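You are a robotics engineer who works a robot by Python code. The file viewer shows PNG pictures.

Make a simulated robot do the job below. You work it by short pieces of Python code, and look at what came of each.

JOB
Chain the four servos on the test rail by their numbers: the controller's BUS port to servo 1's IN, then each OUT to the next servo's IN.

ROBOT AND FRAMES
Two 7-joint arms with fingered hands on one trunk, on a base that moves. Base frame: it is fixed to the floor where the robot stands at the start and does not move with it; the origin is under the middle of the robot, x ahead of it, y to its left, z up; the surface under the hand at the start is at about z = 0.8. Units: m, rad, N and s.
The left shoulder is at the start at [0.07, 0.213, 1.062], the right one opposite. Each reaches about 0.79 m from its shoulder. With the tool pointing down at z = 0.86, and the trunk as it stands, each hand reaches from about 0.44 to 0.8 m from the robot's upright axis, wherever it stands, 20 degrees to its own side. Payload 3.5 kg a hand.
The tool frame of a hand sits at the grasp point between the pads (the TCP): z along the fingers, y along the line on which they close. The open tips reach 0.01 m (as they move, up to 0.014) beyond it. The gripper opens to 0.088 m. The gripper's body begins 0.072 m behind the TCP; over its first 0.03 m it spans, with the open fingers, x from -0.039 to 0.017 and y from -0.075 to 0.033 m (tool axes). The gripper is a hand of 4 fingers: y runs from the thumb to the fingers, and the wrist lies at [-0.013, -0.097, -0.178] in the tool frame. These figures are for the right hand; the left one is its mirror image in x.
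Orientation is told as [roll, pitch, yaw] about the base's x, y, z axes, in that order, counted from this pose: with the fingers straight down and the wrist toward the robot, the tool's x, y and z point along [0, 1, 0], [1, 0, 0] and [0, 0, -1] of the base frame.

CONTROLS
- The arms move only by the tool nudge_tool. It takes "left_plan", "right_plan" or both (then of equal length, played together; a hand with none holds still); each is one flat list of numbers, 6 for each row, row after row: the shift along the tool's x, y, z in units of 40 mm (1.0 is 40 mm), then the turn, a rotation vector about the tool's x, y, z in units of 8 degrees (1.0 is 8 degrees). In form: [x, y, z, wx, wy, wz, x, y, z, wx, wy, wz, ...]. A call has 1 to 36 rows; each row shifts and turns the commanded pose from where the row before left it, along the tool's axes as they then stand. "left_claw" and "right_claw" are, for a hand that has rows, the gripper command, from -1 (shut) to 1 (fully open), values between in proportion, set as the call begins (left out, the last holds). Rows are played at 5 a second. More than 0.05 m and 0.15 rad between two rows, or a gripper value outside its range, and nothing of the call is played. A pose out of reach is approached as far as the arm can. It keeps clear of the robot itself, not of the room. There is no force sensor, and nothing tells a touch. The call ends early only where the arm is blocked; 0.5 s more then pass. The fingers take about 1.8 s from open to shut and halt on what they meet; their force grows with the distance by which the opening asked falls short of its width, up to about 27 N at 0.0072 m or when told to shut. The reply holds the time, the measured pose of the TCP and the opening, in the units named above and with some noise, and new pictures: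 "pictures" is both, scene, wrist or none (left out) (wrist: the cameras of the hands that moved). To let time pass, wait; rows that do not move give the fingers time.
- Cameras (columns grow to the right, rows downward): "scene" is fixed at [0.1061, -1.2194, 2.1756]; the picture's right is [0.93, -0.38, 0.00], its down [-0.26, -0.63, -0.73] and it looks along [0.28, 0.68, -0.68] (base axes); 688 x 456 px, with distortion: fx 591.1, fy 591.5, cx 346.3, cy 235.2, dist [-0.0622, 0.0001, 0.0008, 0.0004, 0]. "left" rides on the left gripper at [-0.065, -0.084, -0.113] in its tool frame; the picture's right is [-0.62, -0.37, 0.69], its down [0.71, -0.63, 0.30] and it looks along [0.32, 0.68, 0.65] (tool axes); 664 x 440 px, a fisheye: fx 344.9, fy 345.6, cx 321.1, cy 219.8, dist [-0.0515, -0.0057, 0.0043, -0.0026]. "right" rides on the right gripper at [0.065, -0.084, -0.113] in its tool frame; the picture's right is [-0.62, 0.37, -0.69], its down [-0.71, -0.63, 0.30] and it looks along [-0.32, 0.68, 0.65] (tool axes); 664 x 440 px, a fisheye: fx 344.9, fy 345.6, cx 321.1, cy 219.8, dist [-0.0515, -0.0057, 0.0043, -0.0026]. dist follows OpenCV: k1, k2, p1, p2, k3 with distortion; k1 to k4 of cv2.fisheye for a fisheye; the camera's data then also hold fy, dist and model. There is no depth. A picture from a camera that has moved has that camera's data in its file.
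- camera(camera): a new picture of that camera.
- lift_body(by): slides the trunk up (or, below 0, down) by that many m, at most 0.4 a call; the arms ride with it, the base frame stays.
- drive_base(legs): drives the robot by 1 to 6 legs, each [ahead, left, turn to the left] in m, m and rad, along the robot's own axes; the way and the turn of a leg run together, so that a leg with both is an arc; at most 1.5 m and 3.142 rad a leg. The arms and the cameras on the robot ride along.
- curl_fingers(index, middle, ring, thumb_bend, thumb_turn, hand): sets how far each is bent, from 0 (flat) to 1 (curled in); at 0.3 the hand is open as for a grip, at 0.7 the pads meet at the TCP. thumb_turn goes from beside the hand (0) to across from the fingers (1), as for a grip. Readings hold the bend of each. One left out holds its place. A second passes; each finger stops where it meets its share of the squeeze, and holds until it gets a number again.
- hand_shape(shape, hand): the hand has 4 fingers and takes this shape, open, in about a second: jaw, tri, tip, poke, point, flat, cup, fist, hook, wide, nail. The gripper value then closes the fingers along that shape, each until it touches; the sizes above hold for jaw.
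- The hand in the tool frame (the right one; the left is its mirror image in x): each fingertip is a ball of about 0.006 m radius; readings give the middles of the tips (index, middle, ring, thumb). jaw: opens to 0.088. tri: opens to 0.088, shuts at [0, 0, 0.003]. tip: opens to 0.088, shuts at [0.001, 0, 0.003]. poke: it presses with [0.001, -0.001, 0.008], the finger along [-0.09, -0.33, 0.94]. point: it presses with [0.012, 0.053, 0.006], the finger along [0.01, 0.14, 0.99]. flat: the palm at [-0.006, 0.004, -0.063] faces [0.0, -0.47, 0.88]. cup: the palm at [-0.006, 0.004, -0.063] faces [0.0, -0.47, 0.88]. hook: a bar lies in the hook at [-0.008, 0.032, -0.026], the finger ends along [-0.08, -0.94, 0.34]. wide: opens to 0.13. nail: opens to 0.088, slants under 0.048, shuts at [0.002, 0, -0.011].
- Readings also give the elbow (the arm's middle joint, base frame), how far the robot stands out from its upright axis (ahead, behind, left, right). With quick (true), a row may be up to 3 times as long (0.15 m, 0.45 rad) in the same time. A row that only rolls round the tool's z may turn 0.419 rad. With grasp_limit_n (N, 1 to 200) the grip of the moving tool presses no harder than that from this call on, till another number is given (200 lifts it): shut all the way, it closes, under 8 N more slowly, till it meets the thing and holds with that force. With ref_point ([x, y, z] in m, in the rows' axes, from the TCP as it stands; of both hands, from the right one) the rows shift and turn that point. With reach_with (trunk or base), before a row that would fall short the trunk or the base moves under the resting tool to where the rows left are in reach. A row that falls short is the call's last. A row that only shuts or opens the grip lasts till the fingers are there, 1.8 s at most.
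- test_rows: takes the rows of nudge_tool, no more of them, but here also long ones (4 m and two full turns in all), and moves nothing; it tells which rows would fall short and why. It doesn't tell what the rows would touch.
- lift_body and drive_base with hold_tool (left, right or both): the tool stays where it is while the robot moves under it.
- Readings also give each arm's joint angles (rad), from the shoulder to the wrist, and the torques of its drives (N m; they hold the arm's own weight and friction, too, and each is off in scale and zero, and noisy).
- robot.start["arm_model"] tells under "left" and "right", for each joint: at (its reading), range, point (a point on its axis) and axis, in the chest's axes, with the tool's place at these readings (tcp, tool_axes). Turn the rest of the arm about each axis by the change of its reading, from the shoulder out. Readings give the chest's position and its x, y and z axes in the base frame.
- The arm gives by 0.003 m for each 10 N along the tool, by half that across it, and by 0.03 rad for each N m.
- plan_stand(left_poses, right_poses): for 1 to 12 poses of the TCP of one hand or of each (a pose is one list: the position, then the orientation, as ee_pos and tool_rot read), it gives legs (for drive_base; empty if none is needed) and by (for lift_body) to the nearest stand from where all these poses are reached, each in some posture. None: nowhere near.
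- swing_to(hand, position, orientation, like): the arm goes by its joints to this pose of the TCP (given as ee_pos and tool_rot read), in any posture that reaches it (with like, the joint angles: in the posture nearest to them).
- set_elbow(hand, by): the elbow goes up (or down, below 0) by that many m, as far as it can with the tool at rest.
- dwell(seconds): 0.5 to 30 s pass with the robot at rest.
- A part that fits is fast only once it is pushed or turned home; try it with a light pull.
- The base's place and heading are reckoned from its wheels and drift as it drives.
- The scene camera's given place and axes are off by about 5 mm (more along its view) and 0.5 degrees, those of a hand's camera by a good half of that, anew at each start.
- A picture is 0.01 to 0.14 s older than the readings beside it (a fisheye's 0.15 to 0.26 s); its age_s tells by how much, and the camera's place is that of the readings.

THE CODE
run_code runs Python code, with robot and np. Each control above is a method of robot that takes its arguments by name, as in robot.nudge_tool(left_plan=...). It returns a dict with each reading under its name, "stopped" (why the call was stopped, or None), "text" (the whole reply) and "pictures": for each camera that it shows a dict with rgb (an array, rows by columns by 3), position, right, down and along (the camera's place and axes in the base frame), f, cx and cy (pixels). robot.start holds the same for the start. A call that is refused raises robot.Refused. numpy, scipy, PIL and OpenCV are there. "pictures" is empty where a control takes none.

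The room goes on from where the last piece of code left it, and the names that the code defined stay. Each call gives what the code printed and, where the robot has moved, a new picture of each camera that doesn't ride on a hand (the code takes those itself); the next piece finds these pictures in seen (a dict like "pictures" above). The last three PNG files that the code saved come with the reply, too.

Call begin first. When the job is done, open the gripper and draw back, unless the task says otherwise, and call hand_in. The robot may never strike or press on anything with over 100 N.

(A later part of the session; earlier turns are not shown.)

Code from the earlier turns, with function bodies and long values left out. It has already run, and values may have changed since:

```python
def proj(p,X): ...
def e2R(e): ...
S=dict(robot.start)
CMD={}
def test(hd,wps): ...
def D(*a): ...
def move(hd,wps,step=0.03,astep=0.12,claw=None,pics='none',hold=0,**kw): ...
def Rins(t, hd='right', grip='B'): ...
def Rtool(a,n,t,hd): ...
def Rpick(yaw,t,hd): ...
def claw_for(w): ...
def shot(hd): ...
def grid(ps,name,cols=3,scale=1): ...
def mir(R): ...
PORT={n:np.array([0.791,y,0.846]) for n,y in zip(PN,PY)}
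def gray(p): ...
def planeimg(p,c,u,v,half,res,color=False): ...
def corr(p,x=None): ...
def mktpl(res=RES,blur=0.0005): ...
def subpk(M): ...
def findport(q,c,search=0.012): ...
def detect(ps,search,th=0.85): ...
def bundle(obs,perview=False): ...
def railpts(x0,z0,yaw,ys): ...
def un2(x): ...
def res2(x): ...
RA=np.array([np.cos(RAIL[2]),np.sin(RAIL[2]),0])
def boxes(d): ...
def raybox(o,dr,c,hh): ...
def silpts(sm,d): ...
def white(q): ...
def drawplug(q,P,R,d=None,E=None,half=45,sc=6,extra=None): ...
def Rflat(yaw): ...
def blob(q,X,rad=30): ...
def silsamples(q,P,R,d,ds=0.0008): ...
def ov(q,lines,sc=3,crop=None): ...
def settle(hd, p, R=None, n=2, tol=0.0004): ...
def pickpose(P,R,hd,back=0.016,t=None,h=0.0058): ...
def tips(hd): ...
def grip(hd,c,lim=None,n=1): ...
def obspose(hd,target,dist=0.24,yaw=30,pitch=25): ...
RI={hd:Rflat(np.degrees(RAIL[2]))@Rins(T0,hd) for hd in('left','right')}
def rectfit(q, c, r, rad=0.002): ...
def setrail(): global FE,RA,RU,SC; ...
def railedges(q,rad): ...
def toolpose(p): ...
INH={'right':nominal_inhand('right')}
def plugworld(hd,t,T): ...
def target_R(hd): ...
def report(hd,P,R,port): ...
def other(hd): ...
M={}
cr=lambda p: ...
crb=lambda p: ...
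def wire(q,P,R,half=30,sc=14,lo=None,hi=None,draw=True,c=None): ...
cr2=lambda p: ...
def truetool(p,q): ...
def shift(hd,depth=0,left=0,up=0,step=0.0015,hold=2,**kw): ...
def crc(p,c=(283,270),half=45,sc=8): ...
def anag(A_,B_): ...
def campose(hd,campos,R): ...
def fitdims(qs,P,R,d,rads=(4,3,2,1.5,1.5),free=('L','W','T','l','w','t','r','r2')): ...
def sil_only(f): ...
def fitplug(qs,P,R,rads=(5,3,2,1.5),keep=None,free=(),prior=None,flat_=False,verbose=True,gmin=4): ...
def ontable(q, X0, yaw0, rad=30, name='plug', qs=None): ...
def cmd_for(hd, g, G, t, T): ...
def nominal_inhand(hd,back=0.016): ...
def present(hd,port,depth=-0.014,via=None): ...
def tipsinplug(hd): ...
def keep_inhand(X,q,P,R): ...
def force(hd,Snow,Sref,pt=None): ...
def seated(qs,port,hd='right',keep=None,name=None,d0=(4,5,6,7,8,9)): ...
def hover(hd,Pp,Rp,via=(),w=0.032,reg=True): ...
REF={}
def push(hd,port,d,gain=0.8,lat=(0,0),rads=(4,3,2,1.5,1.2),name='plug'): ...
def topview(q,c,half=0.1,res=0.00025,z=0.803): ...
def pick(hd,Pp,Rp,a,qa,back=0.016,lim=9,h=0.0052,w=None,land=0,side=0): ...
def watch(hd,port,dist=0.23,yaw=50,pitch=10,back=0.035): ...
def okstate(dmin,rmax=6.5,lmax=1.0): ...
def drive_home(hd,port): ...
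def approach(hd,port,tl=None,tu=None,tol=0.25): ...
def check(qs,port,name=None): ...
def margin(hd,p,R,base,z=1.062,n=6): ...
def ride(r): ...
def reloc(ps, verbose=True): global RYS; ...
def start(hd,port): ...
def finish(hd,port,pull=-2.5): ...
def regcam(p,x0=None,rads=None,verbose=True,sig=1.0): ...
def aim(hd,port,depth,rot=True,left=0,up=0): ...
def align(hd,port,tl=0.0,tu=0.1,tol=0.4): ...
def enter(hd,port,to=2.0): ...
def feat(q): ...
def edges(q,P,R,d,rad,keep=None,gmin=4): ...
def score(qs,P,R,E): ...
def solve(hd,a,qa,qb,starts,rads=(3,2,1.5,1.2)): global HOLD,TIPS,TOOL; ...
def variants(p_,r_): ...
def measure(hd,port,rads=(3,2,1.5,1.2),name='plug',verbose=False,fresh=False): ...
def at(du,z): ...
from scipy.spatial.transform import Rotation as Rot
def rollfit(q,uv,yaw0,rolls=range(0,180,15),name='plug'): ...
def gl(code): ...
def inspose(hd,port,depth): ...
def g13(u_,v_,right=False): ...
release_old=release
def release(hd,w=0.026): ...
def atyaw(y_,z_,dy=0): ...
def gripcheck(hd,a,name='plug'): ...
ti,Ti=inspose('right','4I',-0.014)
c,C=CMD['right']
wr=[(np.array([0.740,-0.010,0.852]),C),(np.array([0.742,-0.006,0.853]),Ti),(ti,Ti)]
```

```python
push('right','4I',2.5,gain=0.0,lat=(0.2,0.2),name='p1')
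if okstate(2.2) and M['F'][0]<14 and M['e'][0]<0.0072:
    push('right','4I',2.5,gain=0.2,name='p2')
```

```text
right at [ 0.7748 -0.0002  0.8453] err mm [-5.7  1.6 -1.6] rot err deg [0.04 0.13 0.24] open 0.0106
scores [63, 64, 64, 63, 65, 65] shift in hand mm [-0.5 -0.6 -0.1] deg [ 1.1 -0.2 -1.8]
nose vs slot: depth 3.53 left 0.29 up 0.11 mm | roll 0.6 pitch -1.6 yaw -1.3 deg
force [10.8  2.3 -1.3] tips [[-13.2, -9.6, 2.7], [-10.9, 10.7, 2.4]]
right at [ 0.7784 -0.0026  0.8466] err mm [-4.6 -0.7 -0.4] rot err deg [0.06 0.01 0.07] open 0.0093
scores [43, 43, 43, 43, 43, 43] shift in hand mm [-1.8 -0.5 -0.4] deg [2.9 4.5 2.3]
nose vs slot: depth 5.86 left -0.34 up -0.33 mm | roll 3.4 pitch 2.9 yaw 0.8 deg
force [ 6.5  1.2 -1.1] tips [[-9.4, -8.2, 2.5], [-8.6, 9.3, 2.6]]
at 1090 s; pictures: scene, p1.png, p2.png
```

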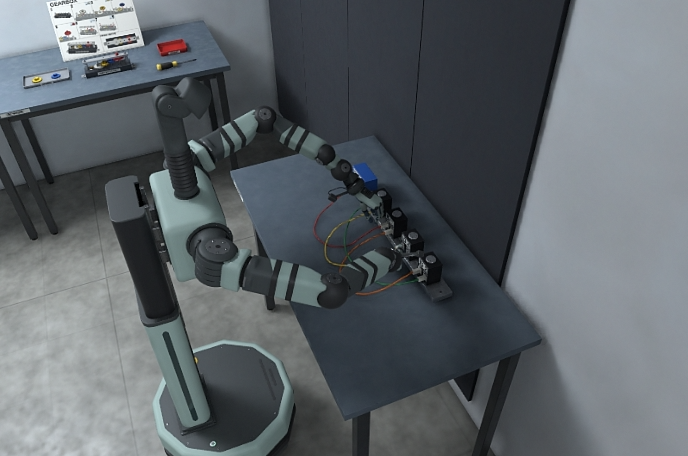

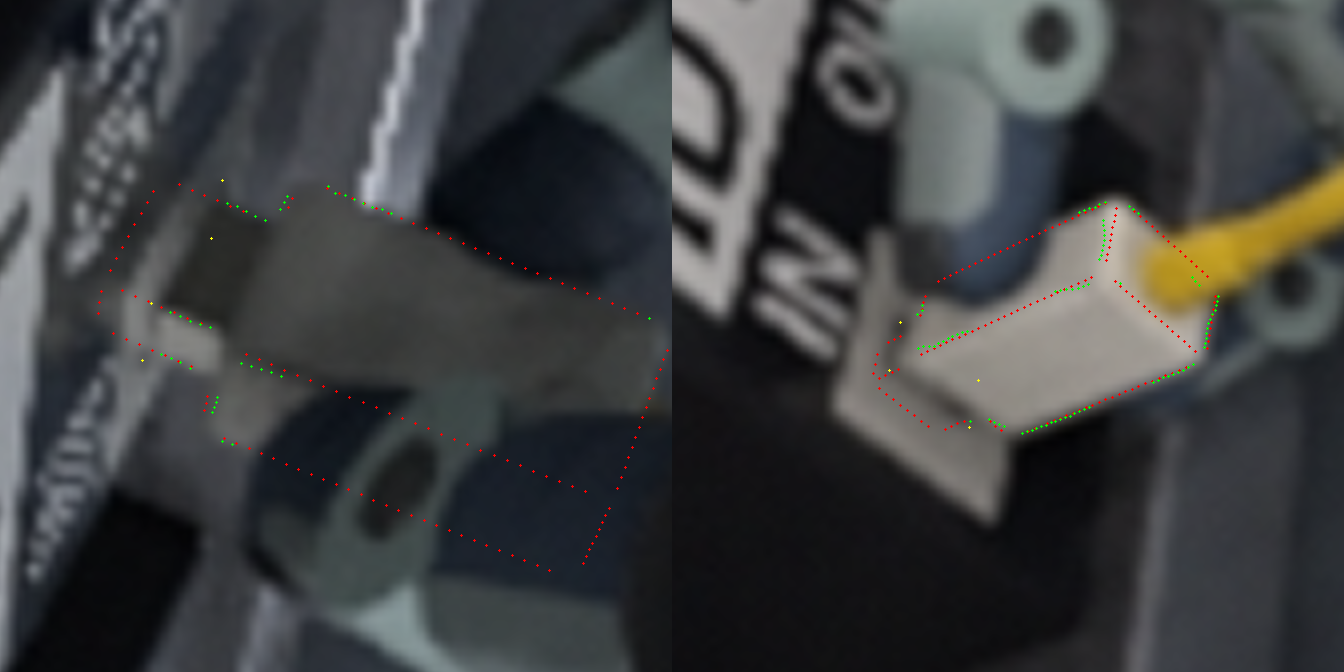

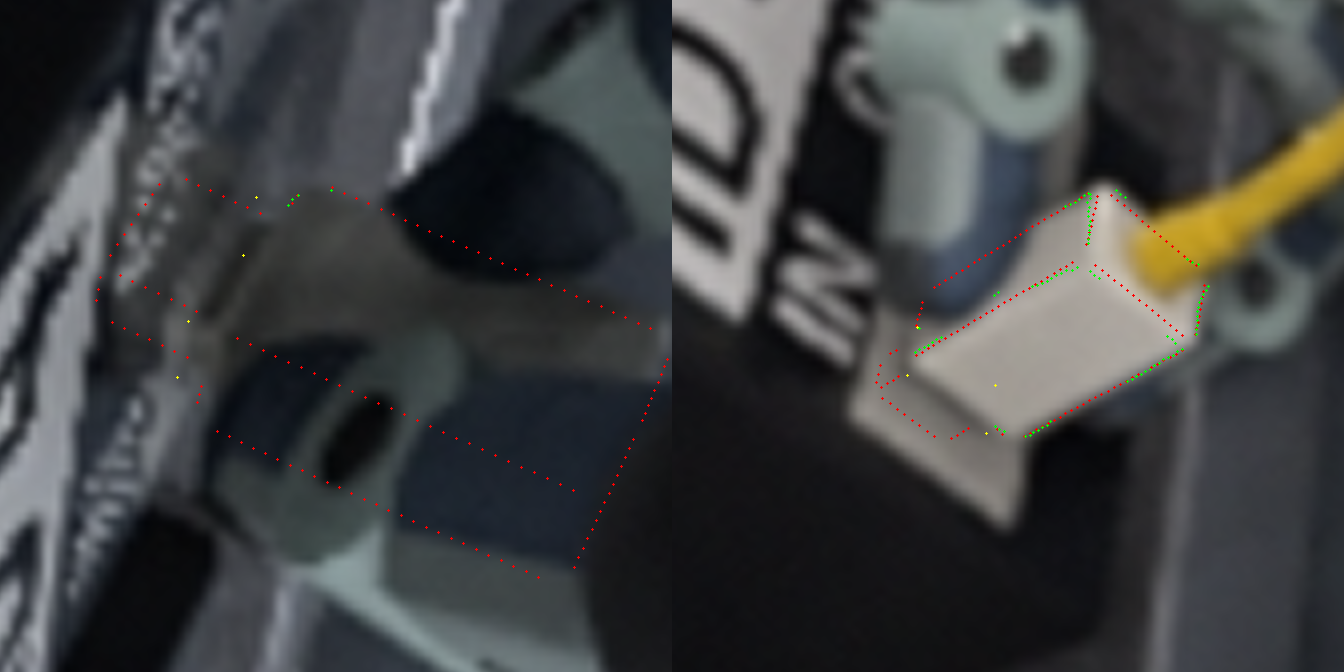

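```python
p,R=CMD['right']
move('right',[(p-0.003*RA,R)],step=0.0015,claw=claw_for(0.028),hold=4)
p,R=CMD['right']
move('right',[(p-0.008*RA,R)],step=0.002,hold=2)
a=shot('right'); b=shot('left'); qa=regcam(a); qb=regcam(b)
Rt=target_R('right'); out=[]
for dd in (0.005,0.006,0.007,0.008):
    o=fitplug([qa,qb],PORT['4I']+(dd-0.008)*RA,Rt,rads=(3,2,1.5,1.2),verbose=False)
    out.append((sum(len(e[0]) for e in o[3])*fitplug.inl,o[0],o[1]))
out.sort(key=lambda x:-x[0])
for sc,P_,R_ in out: print(round(sc),np.round((P_+R_[:,0]*0.008-PORT['4I'])*1e3,1),np.round(np.degrees(Rot.from_matrix(R_@Rt.T).as_rotvec()),1))
_,Pq,Rq=out[0]
t_,T_=truetool(a,qa); tips=np.array(S['right_fingertips'])[[0,3]]
print('tips',np.round([(Rq.T@(t_+T_@x-Pq))*1e3 for x in tips],1)); print(Rq)
grid([drawplug(qa,Pq,Rq,half=48,sc=7),drawplug(qb,Pq,Rq,half=28,sc=12)],'plug',2,1)
```

```text
right at [ 0.7795 -0.0015  0.8459] err mm [-0.5  0.5 -1.1] rot err deg [ 0.03 -0.02 -0.22] open 0.0294
right at [ 0.7703 -0.0009  0.847 ] err mm [-1.7  1.2 -0. ] rot err deg [ 0.05 -0.01 -0.11] open 0.0294
right reg 128 med 0.12 dx mm [-1.1 -0.8 -0.5]
left reg 250 med 0.09 dx mm [ 0.4 -0.4  0.4]
250 [ 6.  -0.3  1. ] [ 2.5 -2.1  1.3]
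250 [ 6.  -0.2  1. ] [ 2.5 -2.   1.4]
249 [ 6.  -0.3  1. ] [ 2.5 -2.1  1.4]
246 [ 6.  -0.2  1. ] [ 2.5 -2.   1.4]
tips [[-20.9 -19.2   2.1]
 [-15.5  20.9  -1.6]]
[[ 0.9982 -0.0354  0.0484]
 [ 0.0468 -0.0442 -0.9979]
 [ 0.0374  0.9984 -0.0425]]
at 1094 s; pictures: scene, plug.png
```

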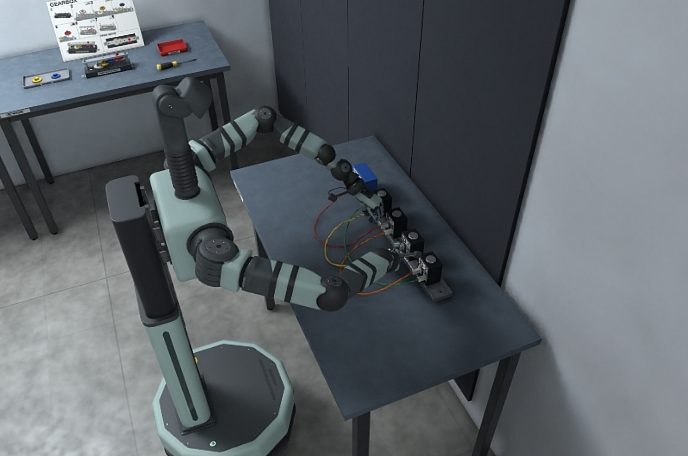

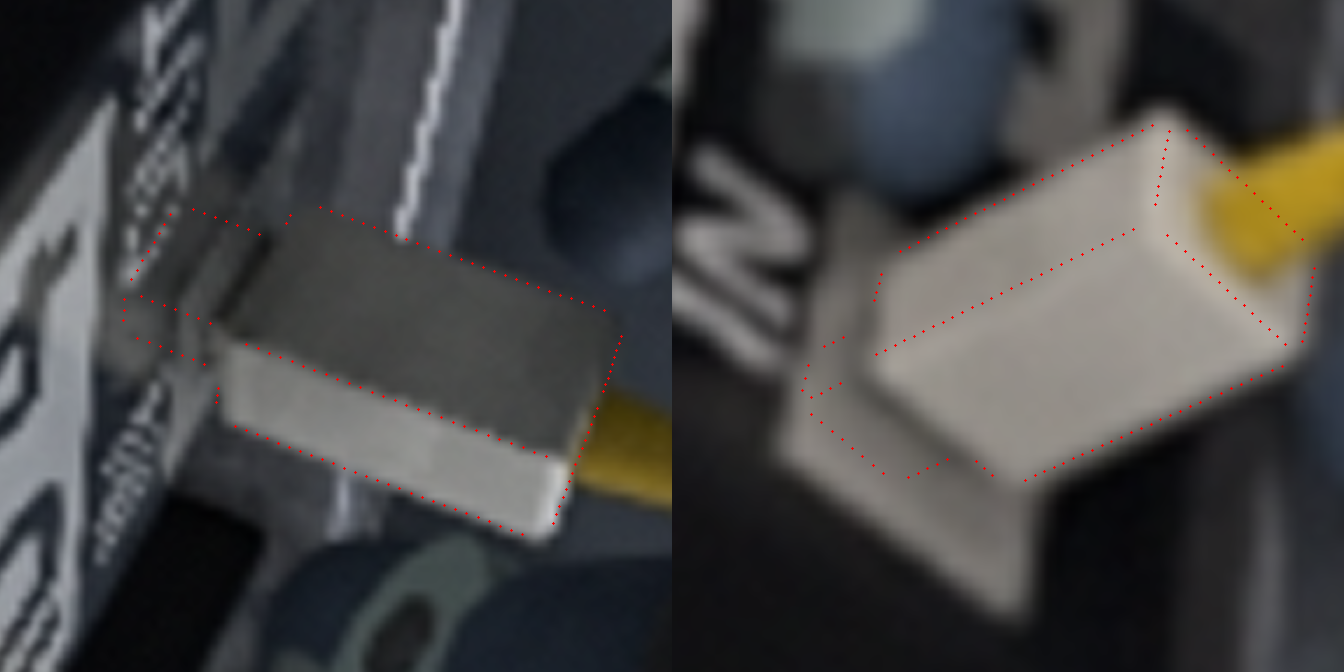

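```python
print(np.round(RI['right'],3), t_-CMD['right'][0])
offc=t_-CMD['right'][0]
Tn=RI['right']
tgt=Pq+Rq@np.array([-0.0175,0,-0.0005])
tn=tgt-Tn@np.array([0.0005,0,0.003])-offc
print(tn-CMD['right'][0])
move('right',[(tn,Tn)],step=0.002,astep=0.04,hold=3)
a=shot('right'); qa=regcam(a)
t_,T_=truetool(a,qa); tips=np.array(S['right_fingertips'])[[0,3]]
tp=np.array([(Rq.T@(t_+T_@x-Pq))*1e3 for x in tips]); print('tips',np.round(tp,1))
b=shot('left')
grid([crc(a,(283,275),55,6),crc(b,(385,130),55,6)],'a',2,1)
```

```text
[[ 0.833  0.     0.554]
 [-0.554  0.     0.833]
 [ 0.    -1.     0.   ]] [-0.      0.0003 -0.0005]
[ 0.0003  0.001  -0.0009]
right at [ 0.7715 -0.0002  0.8461] err mm [-0.8  0.9 -0. ] rot err deg [ 0.09  0.05 -0.03] open 0.0294
right reg 141 med 0.09 dx mm [-0.8 -1.2 -0.5]
tips [[-19.2 -20.6   0.7]
 [-16.5  19.9  -1. ]]
at 1097 s; pictures: scene, a.png
```

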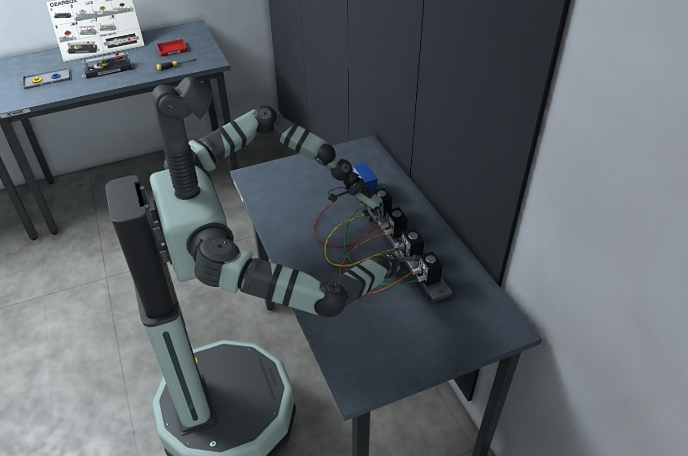

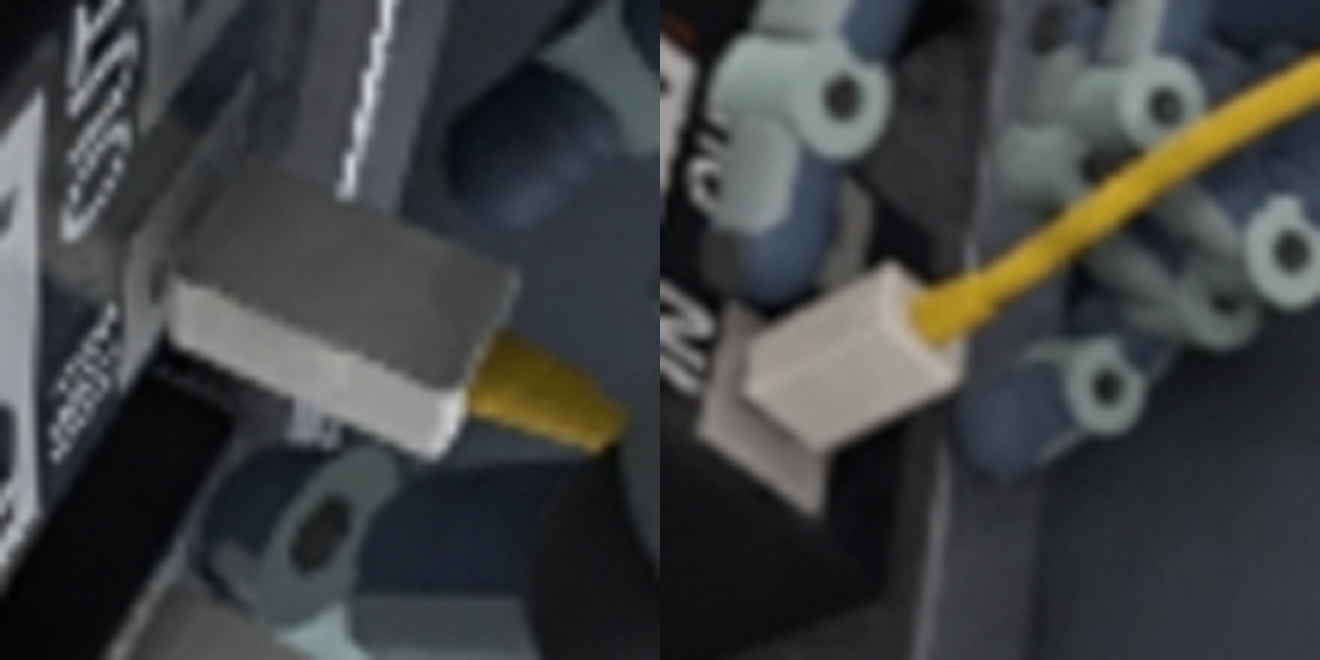

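```python
REF['right']=dict(S)
grip('right',claw_for(0.018),n=1)
grip('right',-1,12,1)
a=shot('right'); qa=regcam(a); t_,T_=truetool(a,qa)
INH['right']=(T_.T@(Pq-t_),T_.T@Rq)
measure('right','4I',rads=(4,3,2,1.5,1.2),fresh=True)
print(tipsinplug('right'), force('right',S,REF['right'])[0])
tp=np.array(tipsinplug('right'))
if abs(tp[:,2]).max()<2.5:
    for k in range(4):
        push('right','4I',2.5,gain=0.0,name='p1')
        if M['e'][0]>0.0075 or M['F'][0]>14: break
```

```text
open 0.0149 [0.0003, 0.0139, 0.0034] [-0.0005, -0.014, 0.0033] [ 0.7714 -0.0002  0.8462]
open 0.0074 [0.0004, 0.0105, 0.004] [-0.0007, -0.0099, 0.0019] [ 0.7718 -0.0008  0.8456]
right reg 134 med 0.1 dx mm [-0.8 -1.3 -0.5]
scores [57, 57, 56, 56, 57, 57, 57, 57, 56, 56] shift in hand mm [-0.4  0.3 -0.1] deg [ 0.  -0.5  0.8]
nose vs slot: depth 5.42 left 0.21 up 0.99 mm | roll 2.5 pitch -2.6 yaw 2.2 deg
[[-16.2368  -8.9718   0.2918]
 [-17.547    9.8136  -0.156 ]] [-1.4  0.6 -0. ]
right at [ 0.7726 -0.0005  0.8441] err mm [-2.2  0.6 -2. ] rot err deg [ 0.11  0.12 -0.03] open 0.0067
scores [61, 61, 61, 61, 61, 61] shift in hand mm [-0.6 -0.3  0. ] deg [ 0.6  0.6 -0.3]
nose vs slot: depth 5.63 left 0.55 up 0.61 mm | roll 3.2 pitch -2.0 yaw 1.9 deg
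force [2.5 0.6 0.3] tips [[-15.0, -10.4, -0.2], [-15.7, 10.7, -2.0]]
right at [0.7728 0.0005 0.8457] err mm [-4.5  1.5 -0.4] rot err deg [0.07 0.08 0.31] open 0.0065
scores [58, 54, 61, 62, 61, 54] shift in hand mm [-0.8  0.1 -0. ] deg [-0.6  0.9 -1. ]
nose vs slot: depth 5.59 left 0.52 up 0.27 mm | roll 2.6 pitch -1.0 yaw 1.0 deg
force [ 6.8  0.6 -0.2] tips [[-14.0, -10.6, 0.1], [-17.7, 10.3, 0.7]]
right at [ 0.7751 -0.0004  0.8445] err mm [-4.7  0.6 -1.6] rot err deg [0.11 0.31 0.19] open 0.0065
scores [53, 48, 53, 53, 49, 49] shift in hand mm [-0.2 -0.   0.4] deg [-0.1 -3.2  0.2]
nose vs slot: depth 7.30 left 0.44 up 0.73 mm | roll 2.3 pitch -4.2 yaw 1.2 deg
force [8.3 0.6 0.4] tips [[-14.4, -10.3, 0.0], [-14.6, 10.4, -1.7]]
right at [0.7755 0.     0.8449] err mm [-6.8  0.9 -1.2] rot err deg [0.13 0.24 0.14] open 0.0068
scores [43, 45, 45, 44, 41, 45] shift in hand mm [-0.6 -0.2 -0.2] deg [-0.7  0.5  0.6]
nose vs slot: depth 7.36 left 0.60 up 0.98 mm | roll 1.8 pitch -3.7 yaw 2.0 deg
force [11.9  1.  -1.4] tips [[-13.4, -8.9, -0.8], [-15.0, 10.6, -0.2]]
at 1106 s; pictures: scene, plug.png, p1.png
```

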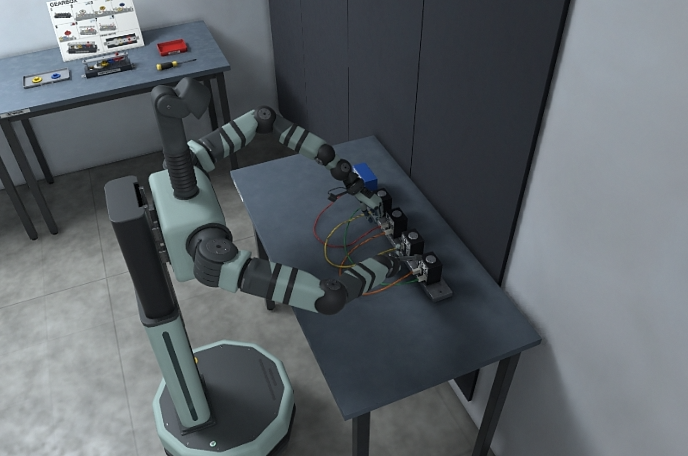

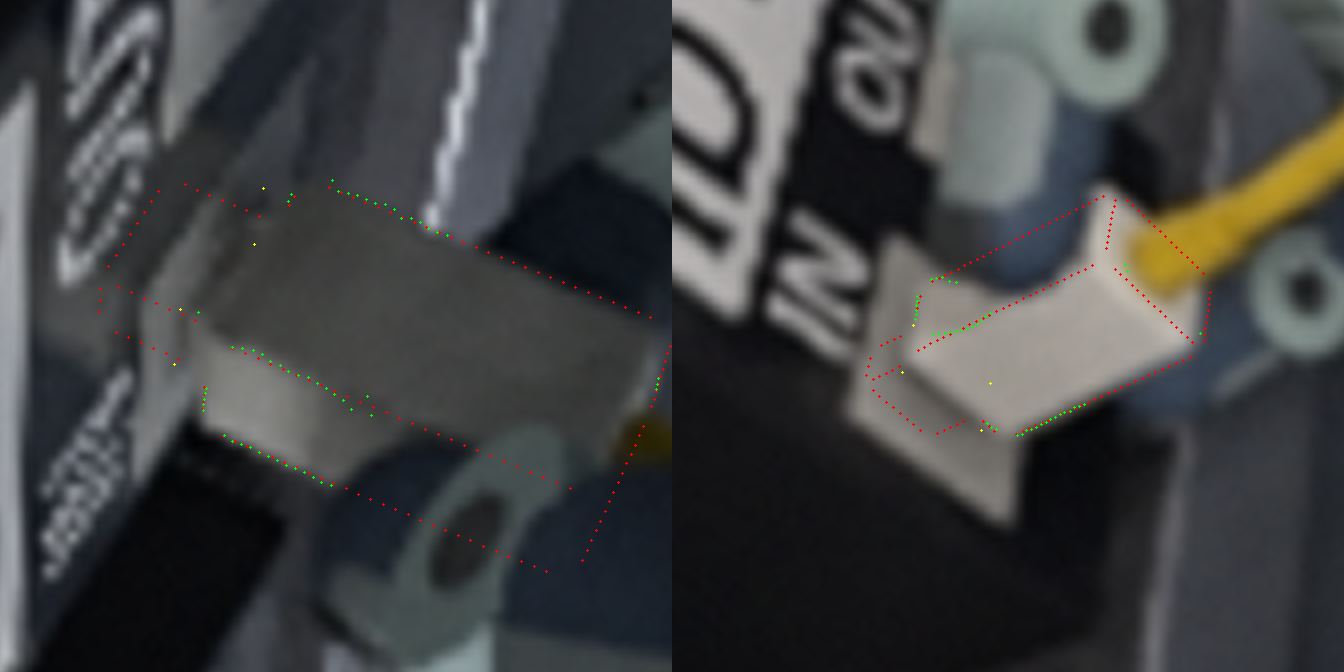

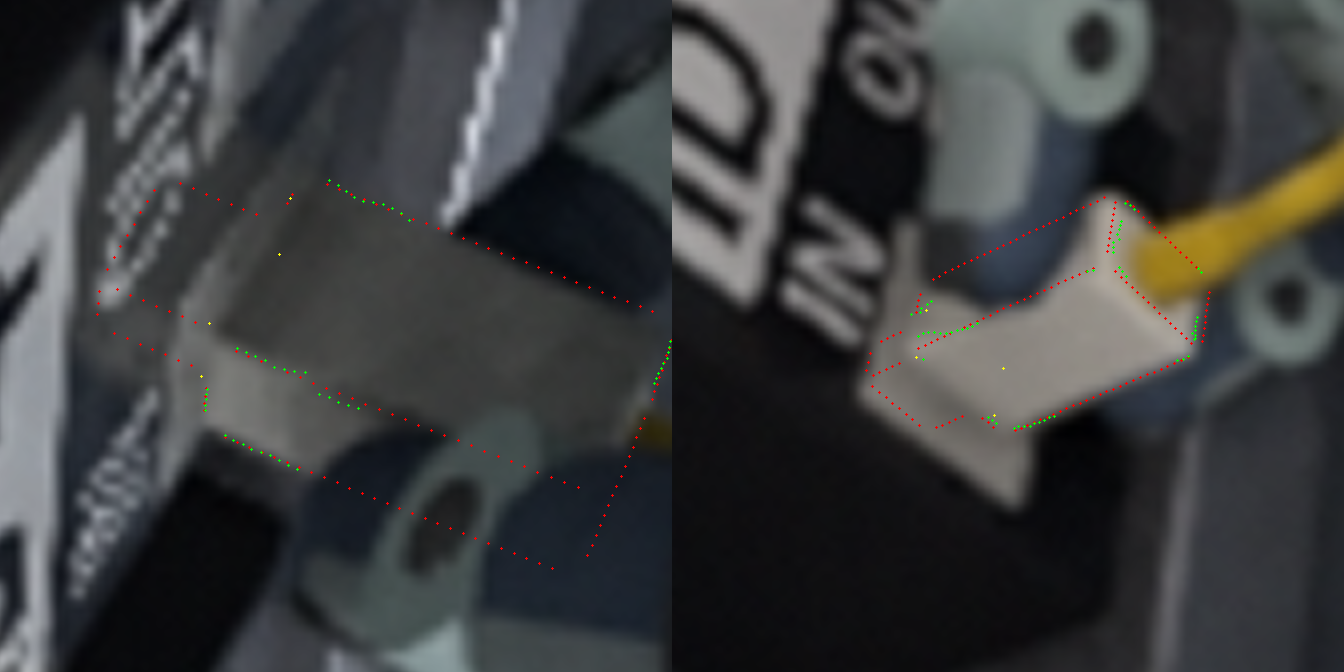

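```python
push('right','4I',2.0,gain=0.0,lat=(0.3,1.5),name='p1')
if M['F'][0]<16: push('right','4I',1.5,gain=0.0,name='p2')
check([M['qa']],'4I'); check([M['qb']],'4I')
```

```text
right at [ 0.7774 -0.0001  0.8448] err mm [-6.9  0.4 -2.8] rot err deg [0.12 0.37 0.65] open 0.007
scores [37, 37, 40, 40, 37, 37] shift in hand mm [-0.4 -0.7 -0.5] deg [ 0.9  4.6 -2.4]
nose vs slot: depth 7.81 left -0.04 up 0.09 mm | roll 2.6 pitch 1.1 yaw -0.4 deg
force [14.6  1.1 -0.6] tips [[-12.3, -9.5, -0.7], [-14.5, 10.2, 0.3]]
right at [ 0.7778 -0.0008  0.845 ] err mm [-8.  -0.3 -2.6] rot err deg [0.09 0.44 0.37] open 0.0071
scores [40, 40, 39, 39, 40, 40] shift in hand mm [-0.7  0.1  0. ] deg [-0.4 -0.8  0.3]
nose vs slot: depth 7.90 left 0.06 up 0.40 mm | roll 2.2 pitch 0.2 yaw -0.1 deg
force [15.4  0.8 -0.7] tips [[-11.7, -9.3, -0.7], [-13.6, 10.3, 0.5]]
4I depth by rear edges 7.8 score 17
4I depth by rear edges 8.2 score 37
at 1108 s; pictures: scene, p1.png, p2.png
```

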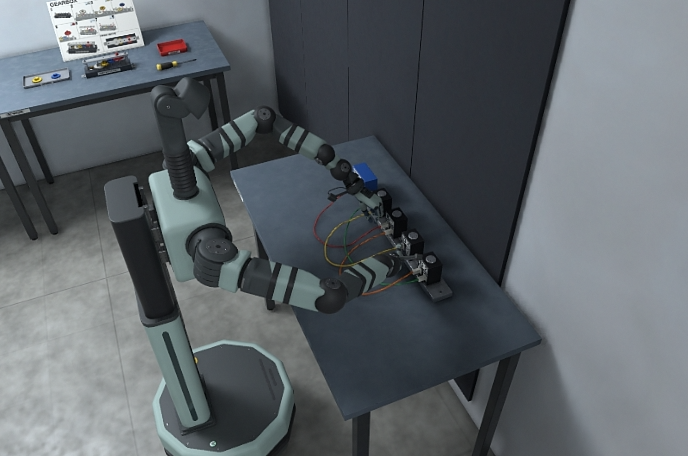

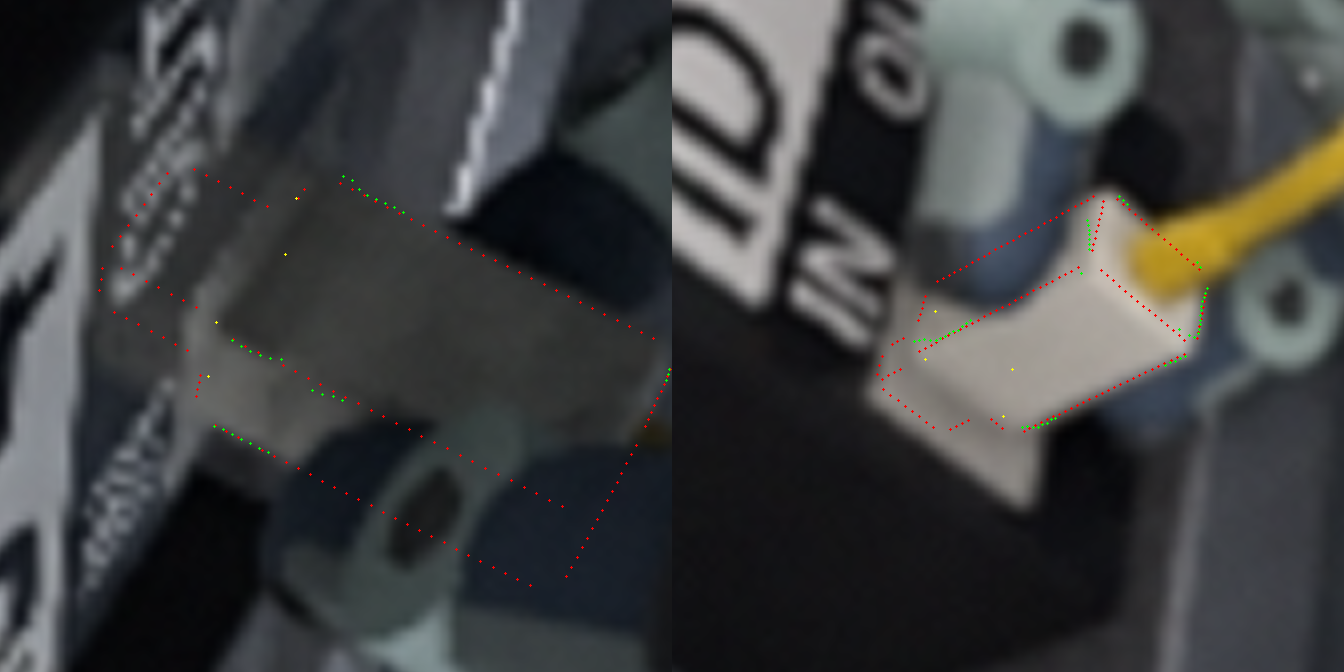

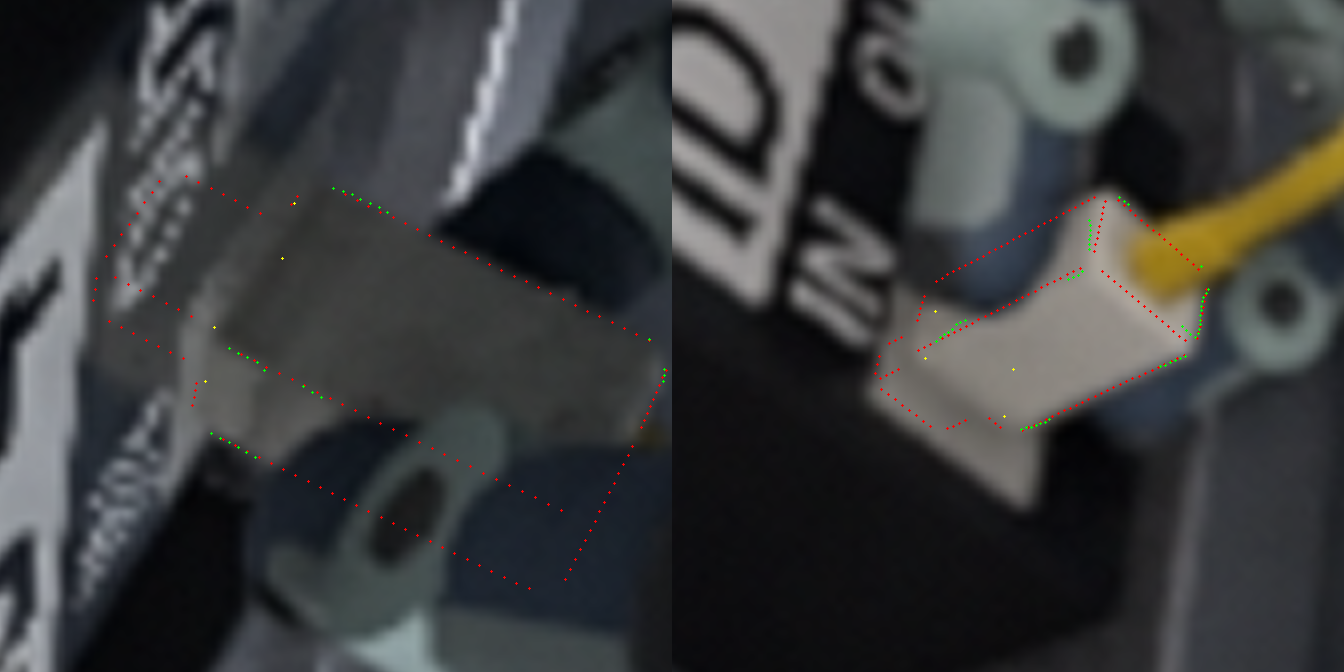

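```python
release=release_old
r=finish('right','4I',pull=-3.0)
```

```text
right at [0.7777 0.0003 0.8457] err mm [-8.6  0.8 -1.9] rot err deg [0.08 0.38 0.42] open 0.0071
home force [15.4  1.  -0.8]
4I depth by rear edges 8.3 score 34
right at [0.7776 0.0015 0.8452] err mm [-3.7  2.1 -2.4] rot err deg [0.03 0.27 0.14] open 0.0074
  F [9.  0.1 0.8]
right at [0.7754 0.001  0.8462] err mm [-0.9  1.7 -1.4] rot err deg [ 0.02  0.1  -0.15] open 0.0078
  F [ 0.2 -1.9  3.2]
right at [0.775  0.0006 0.8467] err mm [ 0.2  1.4 -0.9] rot err deg [0.12 0.11 0.02] open 0.0069
  F [-0.8 -1.6  2.4]
right at [0.7745 0.0002 0.8467] err mm [ 0.7  1.  -0.9] rot err deg [ 0.1   0.02 -0.09] open 0.0067
  F [-3.  -1.3  1.8]
right at [0.7723 0.0016 0.8458] err mm [-0.5  2.4 -1.8] rot err deg [ 0.13  0.24 -0.03] open 0.0062
  F [-0.7 -2.4  2.2]
right at [0.7721 0.0012 0.8458] err mm [ 0.3  2.  -1.8] rot err deg [ 0.11  0.25 -0.03] open 0.0062
  F [-3.3 -3.1  3.4]
pull force [-3.  -3.   3.3]
4I depth by rear edges 7.6 score 43
right at [0.774  0.0001 0.8481] err mm [0.  0.9 0.5] rot err deg [ 0.1  -0.   -0.03] open 0.0069
open 0.0249 [-0.0001, 0.0191, 0.004] [0.0006, -0.0205, 0.0025] [0.772  0.0008 0.8464]
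right at [ 0.7605 -0.021   0.8467] err mm [ 0.4  0.6 -0.9] rot err deg [ 0.13  0.09 -0.09] open 0.0249
right at [ 0.7464 -0.0422  0.886 ] err mm [ 0.1  0.2 -1.6] rot err deg [ 0.23  0.14 -0.15] open 0.0249
4I depth by rear edges 7.6 score 42
4I depth by rear edges 8.0 score 58
at 1120 s; pictures: scene, plug.png, a.png
```

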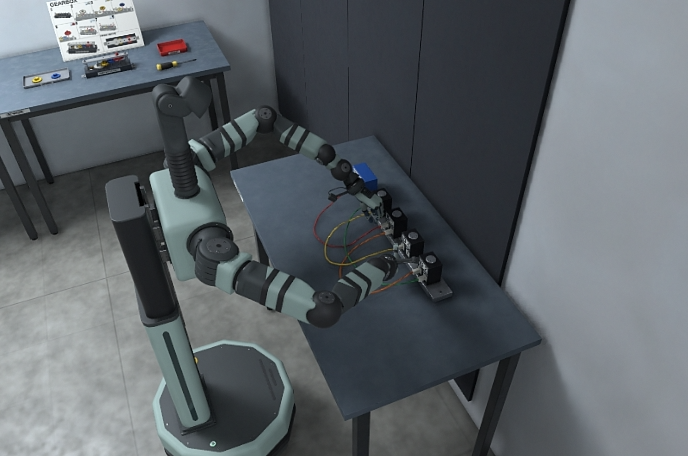

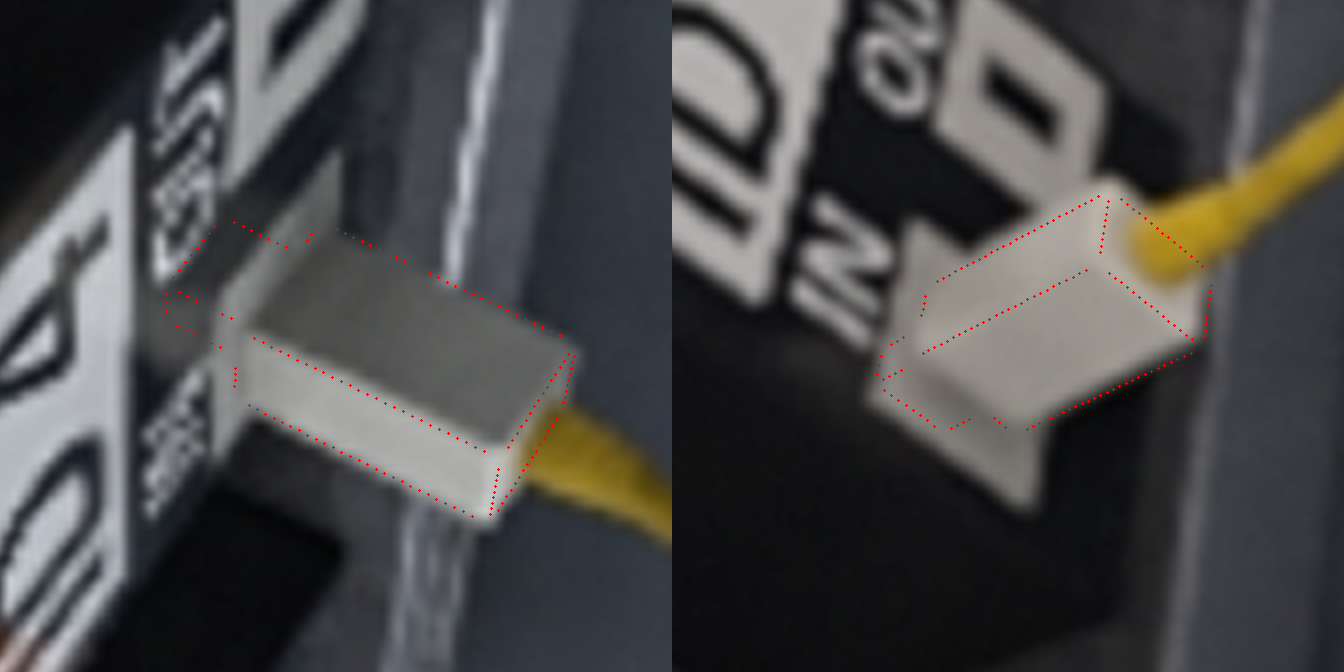

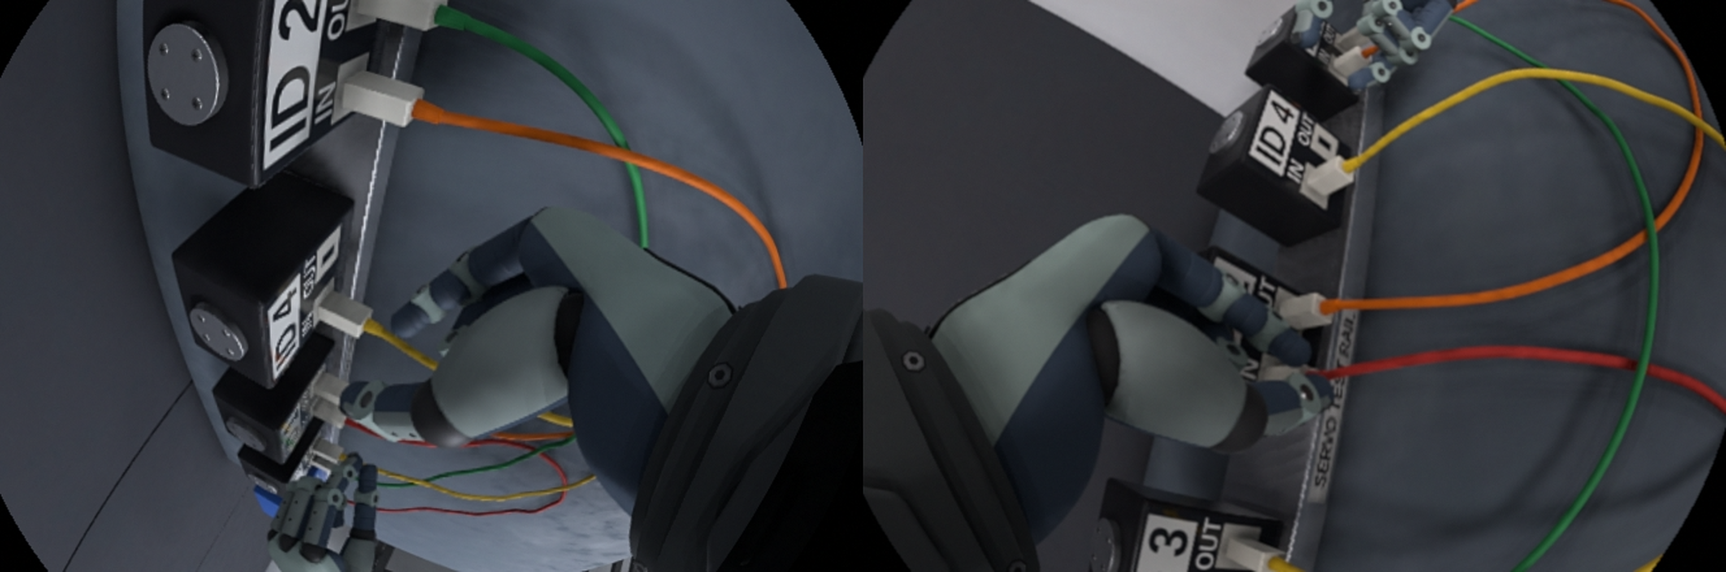

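```python
p,R=CMD['left']
move('left',[(p+np.array([-0.02,0.03,0.07]),R),(np.array([0.64,0.45,1.04]),e2R(D(0,-10,-10))),(np.array([0.52,0.62,1.06]),e2R(D(0,-15,0)))])
Ts=Rot.from_euler('z',12,degrees=True).as_matrix()@RI['right']
def sweeppos(y_): return np.array([0.757-0.0223*y_,y_,0.905])
groups=[('2O','2I'),('4I',),('1O','1I'),('3O','3I'),('BUS',)]
print(list(PORT.keys()))
ys=[np.mean([PORT[k][1] for k in g])+0.13-0.062 for g in groups]
r=test('right',[(sweeppos(y_),Ts) for y_ in ys])
SW=[]
if 'every row is in reach' in r:
    p,R=CMD['right']; move('right',[(np.array([p[0],p[1],0.905]),R)])
    for g,y_ in zip(groups,ys):
        move('right',[(sweeppos(y_),Ts)],step=0.02,hold=4)
        a=shot('right'); q=regcam(a); print(q['position'])
        for k in g:
            check([q],k); SW.append((k,q))
    ims=[]
    for k,q in SW:
        uv=np.array(proj(q,PORT[k]-0.008*RA)).ravel()
        ims.append(crc(q,(int(uv[0]),int(uv[1])),45,5))
    grid(ims,'a',4,1)
```

```text
left at [0.5187 0.6207 1.061 ] err mm [-1.3  0.7  1. ] rot err deg [-0.17  0.1   0.18] open 0.0076
['BUS', '3I', '3O', '1I', '1O', '4I', '4O', '2I', '2O']
right hand would fall short: row 8 (row 8: joint 2 at its end (1 is at the shoulder); short by 0.045 m and 0.0 rad; no clear posture reaches the last pose from here; it does with the base 0.1 m ahead and 0.0 to the left; with reach_with the robot looks for a place from which the rows are in reach)
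right fingertips at the last pose, as now bent (base frame): [[0.748, 0.401, 0.886], [0.726, 0.364, 0.908], [0.71, 0.363, 0.911], [0.748, 0.401, 0.925]]
at 1126 s; pictures: scene
```

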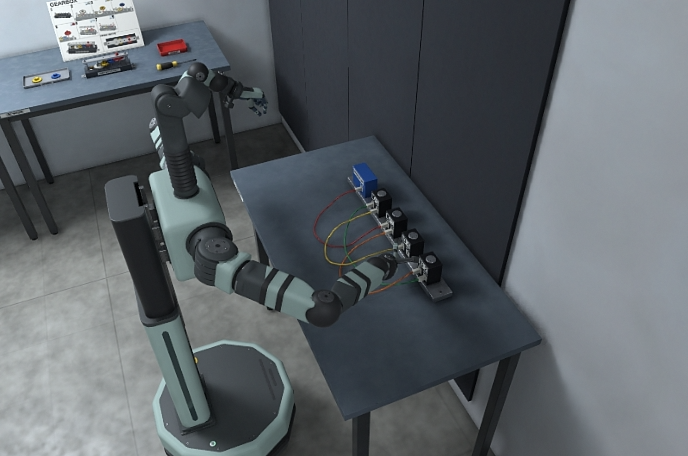

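```python
r=test('right',[(sweeppos(y_),Ts) for y_ in ys[:4]])
SW=[]
def swshot(g,y_):
    move('right',[(sweeppos(y_),Ts)],step=0.02,hold=4)
    a=shot('right'); q=regcam(a); print(q['position'])
    for k in g:
        check([q],k); SW.append((k,q))
if 'every row is in reach' in r:
    p,R=CMD['right']; move('right',[(np.array([p[0],p[1],0.905]),R)])
    for g,y_ in list(zip(groups,ys))[:4]: swshot(g,y_)
    move('right',[(sweeppos(ys[3])+[-0.04,-0.03,0.05],Ts)])
    ride(robot.drive_base(legs=[[0.0,0.15,0.0]]))
    swshot(groups[4],ys[4])
    ims=[]
    for k,q in SW:
        uv=np.array(proj(q,PORT[k]-0.008*RA)).ravel()
        ims.append(crc(q,(int(uv[0]),int(uv[1])),45,5))
    grid(ims,'a',4,1)
```

```text
every row is in reach
right fingertips at the last pose, as now bent (base frame): [[0.751, 0.286, 0.885], [0.729, 0.249, 0.907], [0.713, 0.248, 0.911], [0.751, 0.286, 0.924]]
right at [ 0.745  -0.0419  0.9048] err mm [-1.3  0.5 -0.2] rot err deg [ 0.05  0.09 -0.03] open 0.0249
right at [ 0.7571 -0.0619  0.9044] err mm [-1.3 -0.3 -0.6] rot err deg [-0.09  0.26  0.18] open 0.0249
right reg 55 med 0.11 dx mm [-0.8 -1.7 -1.1]
[ 0.7747 -0.193   0.9932]
2O depth by rear edges 7.7 score 67
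2I depth by rear edges 7.4 score 53
right at [0.7557 0.0721 0.9041] err mm [ 0.3  1.8 -0.9] rot err deg [-0.13  0.31  0.01] open 0.0249
right reg 52 med 0.09 dx mm [-0.2 -2.1  0.2]
[ 0.7717 -0.0598  0.9927]
4I depth by rear edges 7.5 score 54
right at [0.7531 0.1706 0.9044] err mm [-0.1  2.3 -0.6] rot err deg [-0.11  0.25  0.12] open 0.0249
right reg 42 med 0.08 dx mm [ 0.4 -1.  -0.6]
[0.7698 0.0363 0.994 ]
1O depth by rear edges 7.5 score 59
1I depth by rear edges 7.7 score 43
right at [0.7516 0.2838 0.9042] err mm [ 0.9  0.7 -0.8] rot err deg [-0.17  0.35 -0.05] open 0.0249
right reg 54 med 0.1 dx mm [ 1.  -1.9 -0.8]
[0.7677 0.1514 0.9936]
3O depth by rear edges 7.2 score 49
3I depth by rear edges 7.7 score 41
right at [0.7083 0.2536 0.9551] err mm [-2.4  0.5  0.1] rot err deg [-0.14  0.24  0.07] open 0.0249
base [0.1203, 0.2353, 0.011] [0.1235, 0.2402, 1.1237]
right at [0.7486 0.3975 0.9046] err mm [ 0.5 -0.5 -0.4] rot err deg [-0.12  0.31  0.01] open 0.0249
right reg 36 med 0.11 dx mm [-0.6 -0.7 -0.5]
[0.7645 0.266  0.9953]
BUS depth by rear edges 7.4 score 46
at 1142 s; pictures: scene, a.png
```

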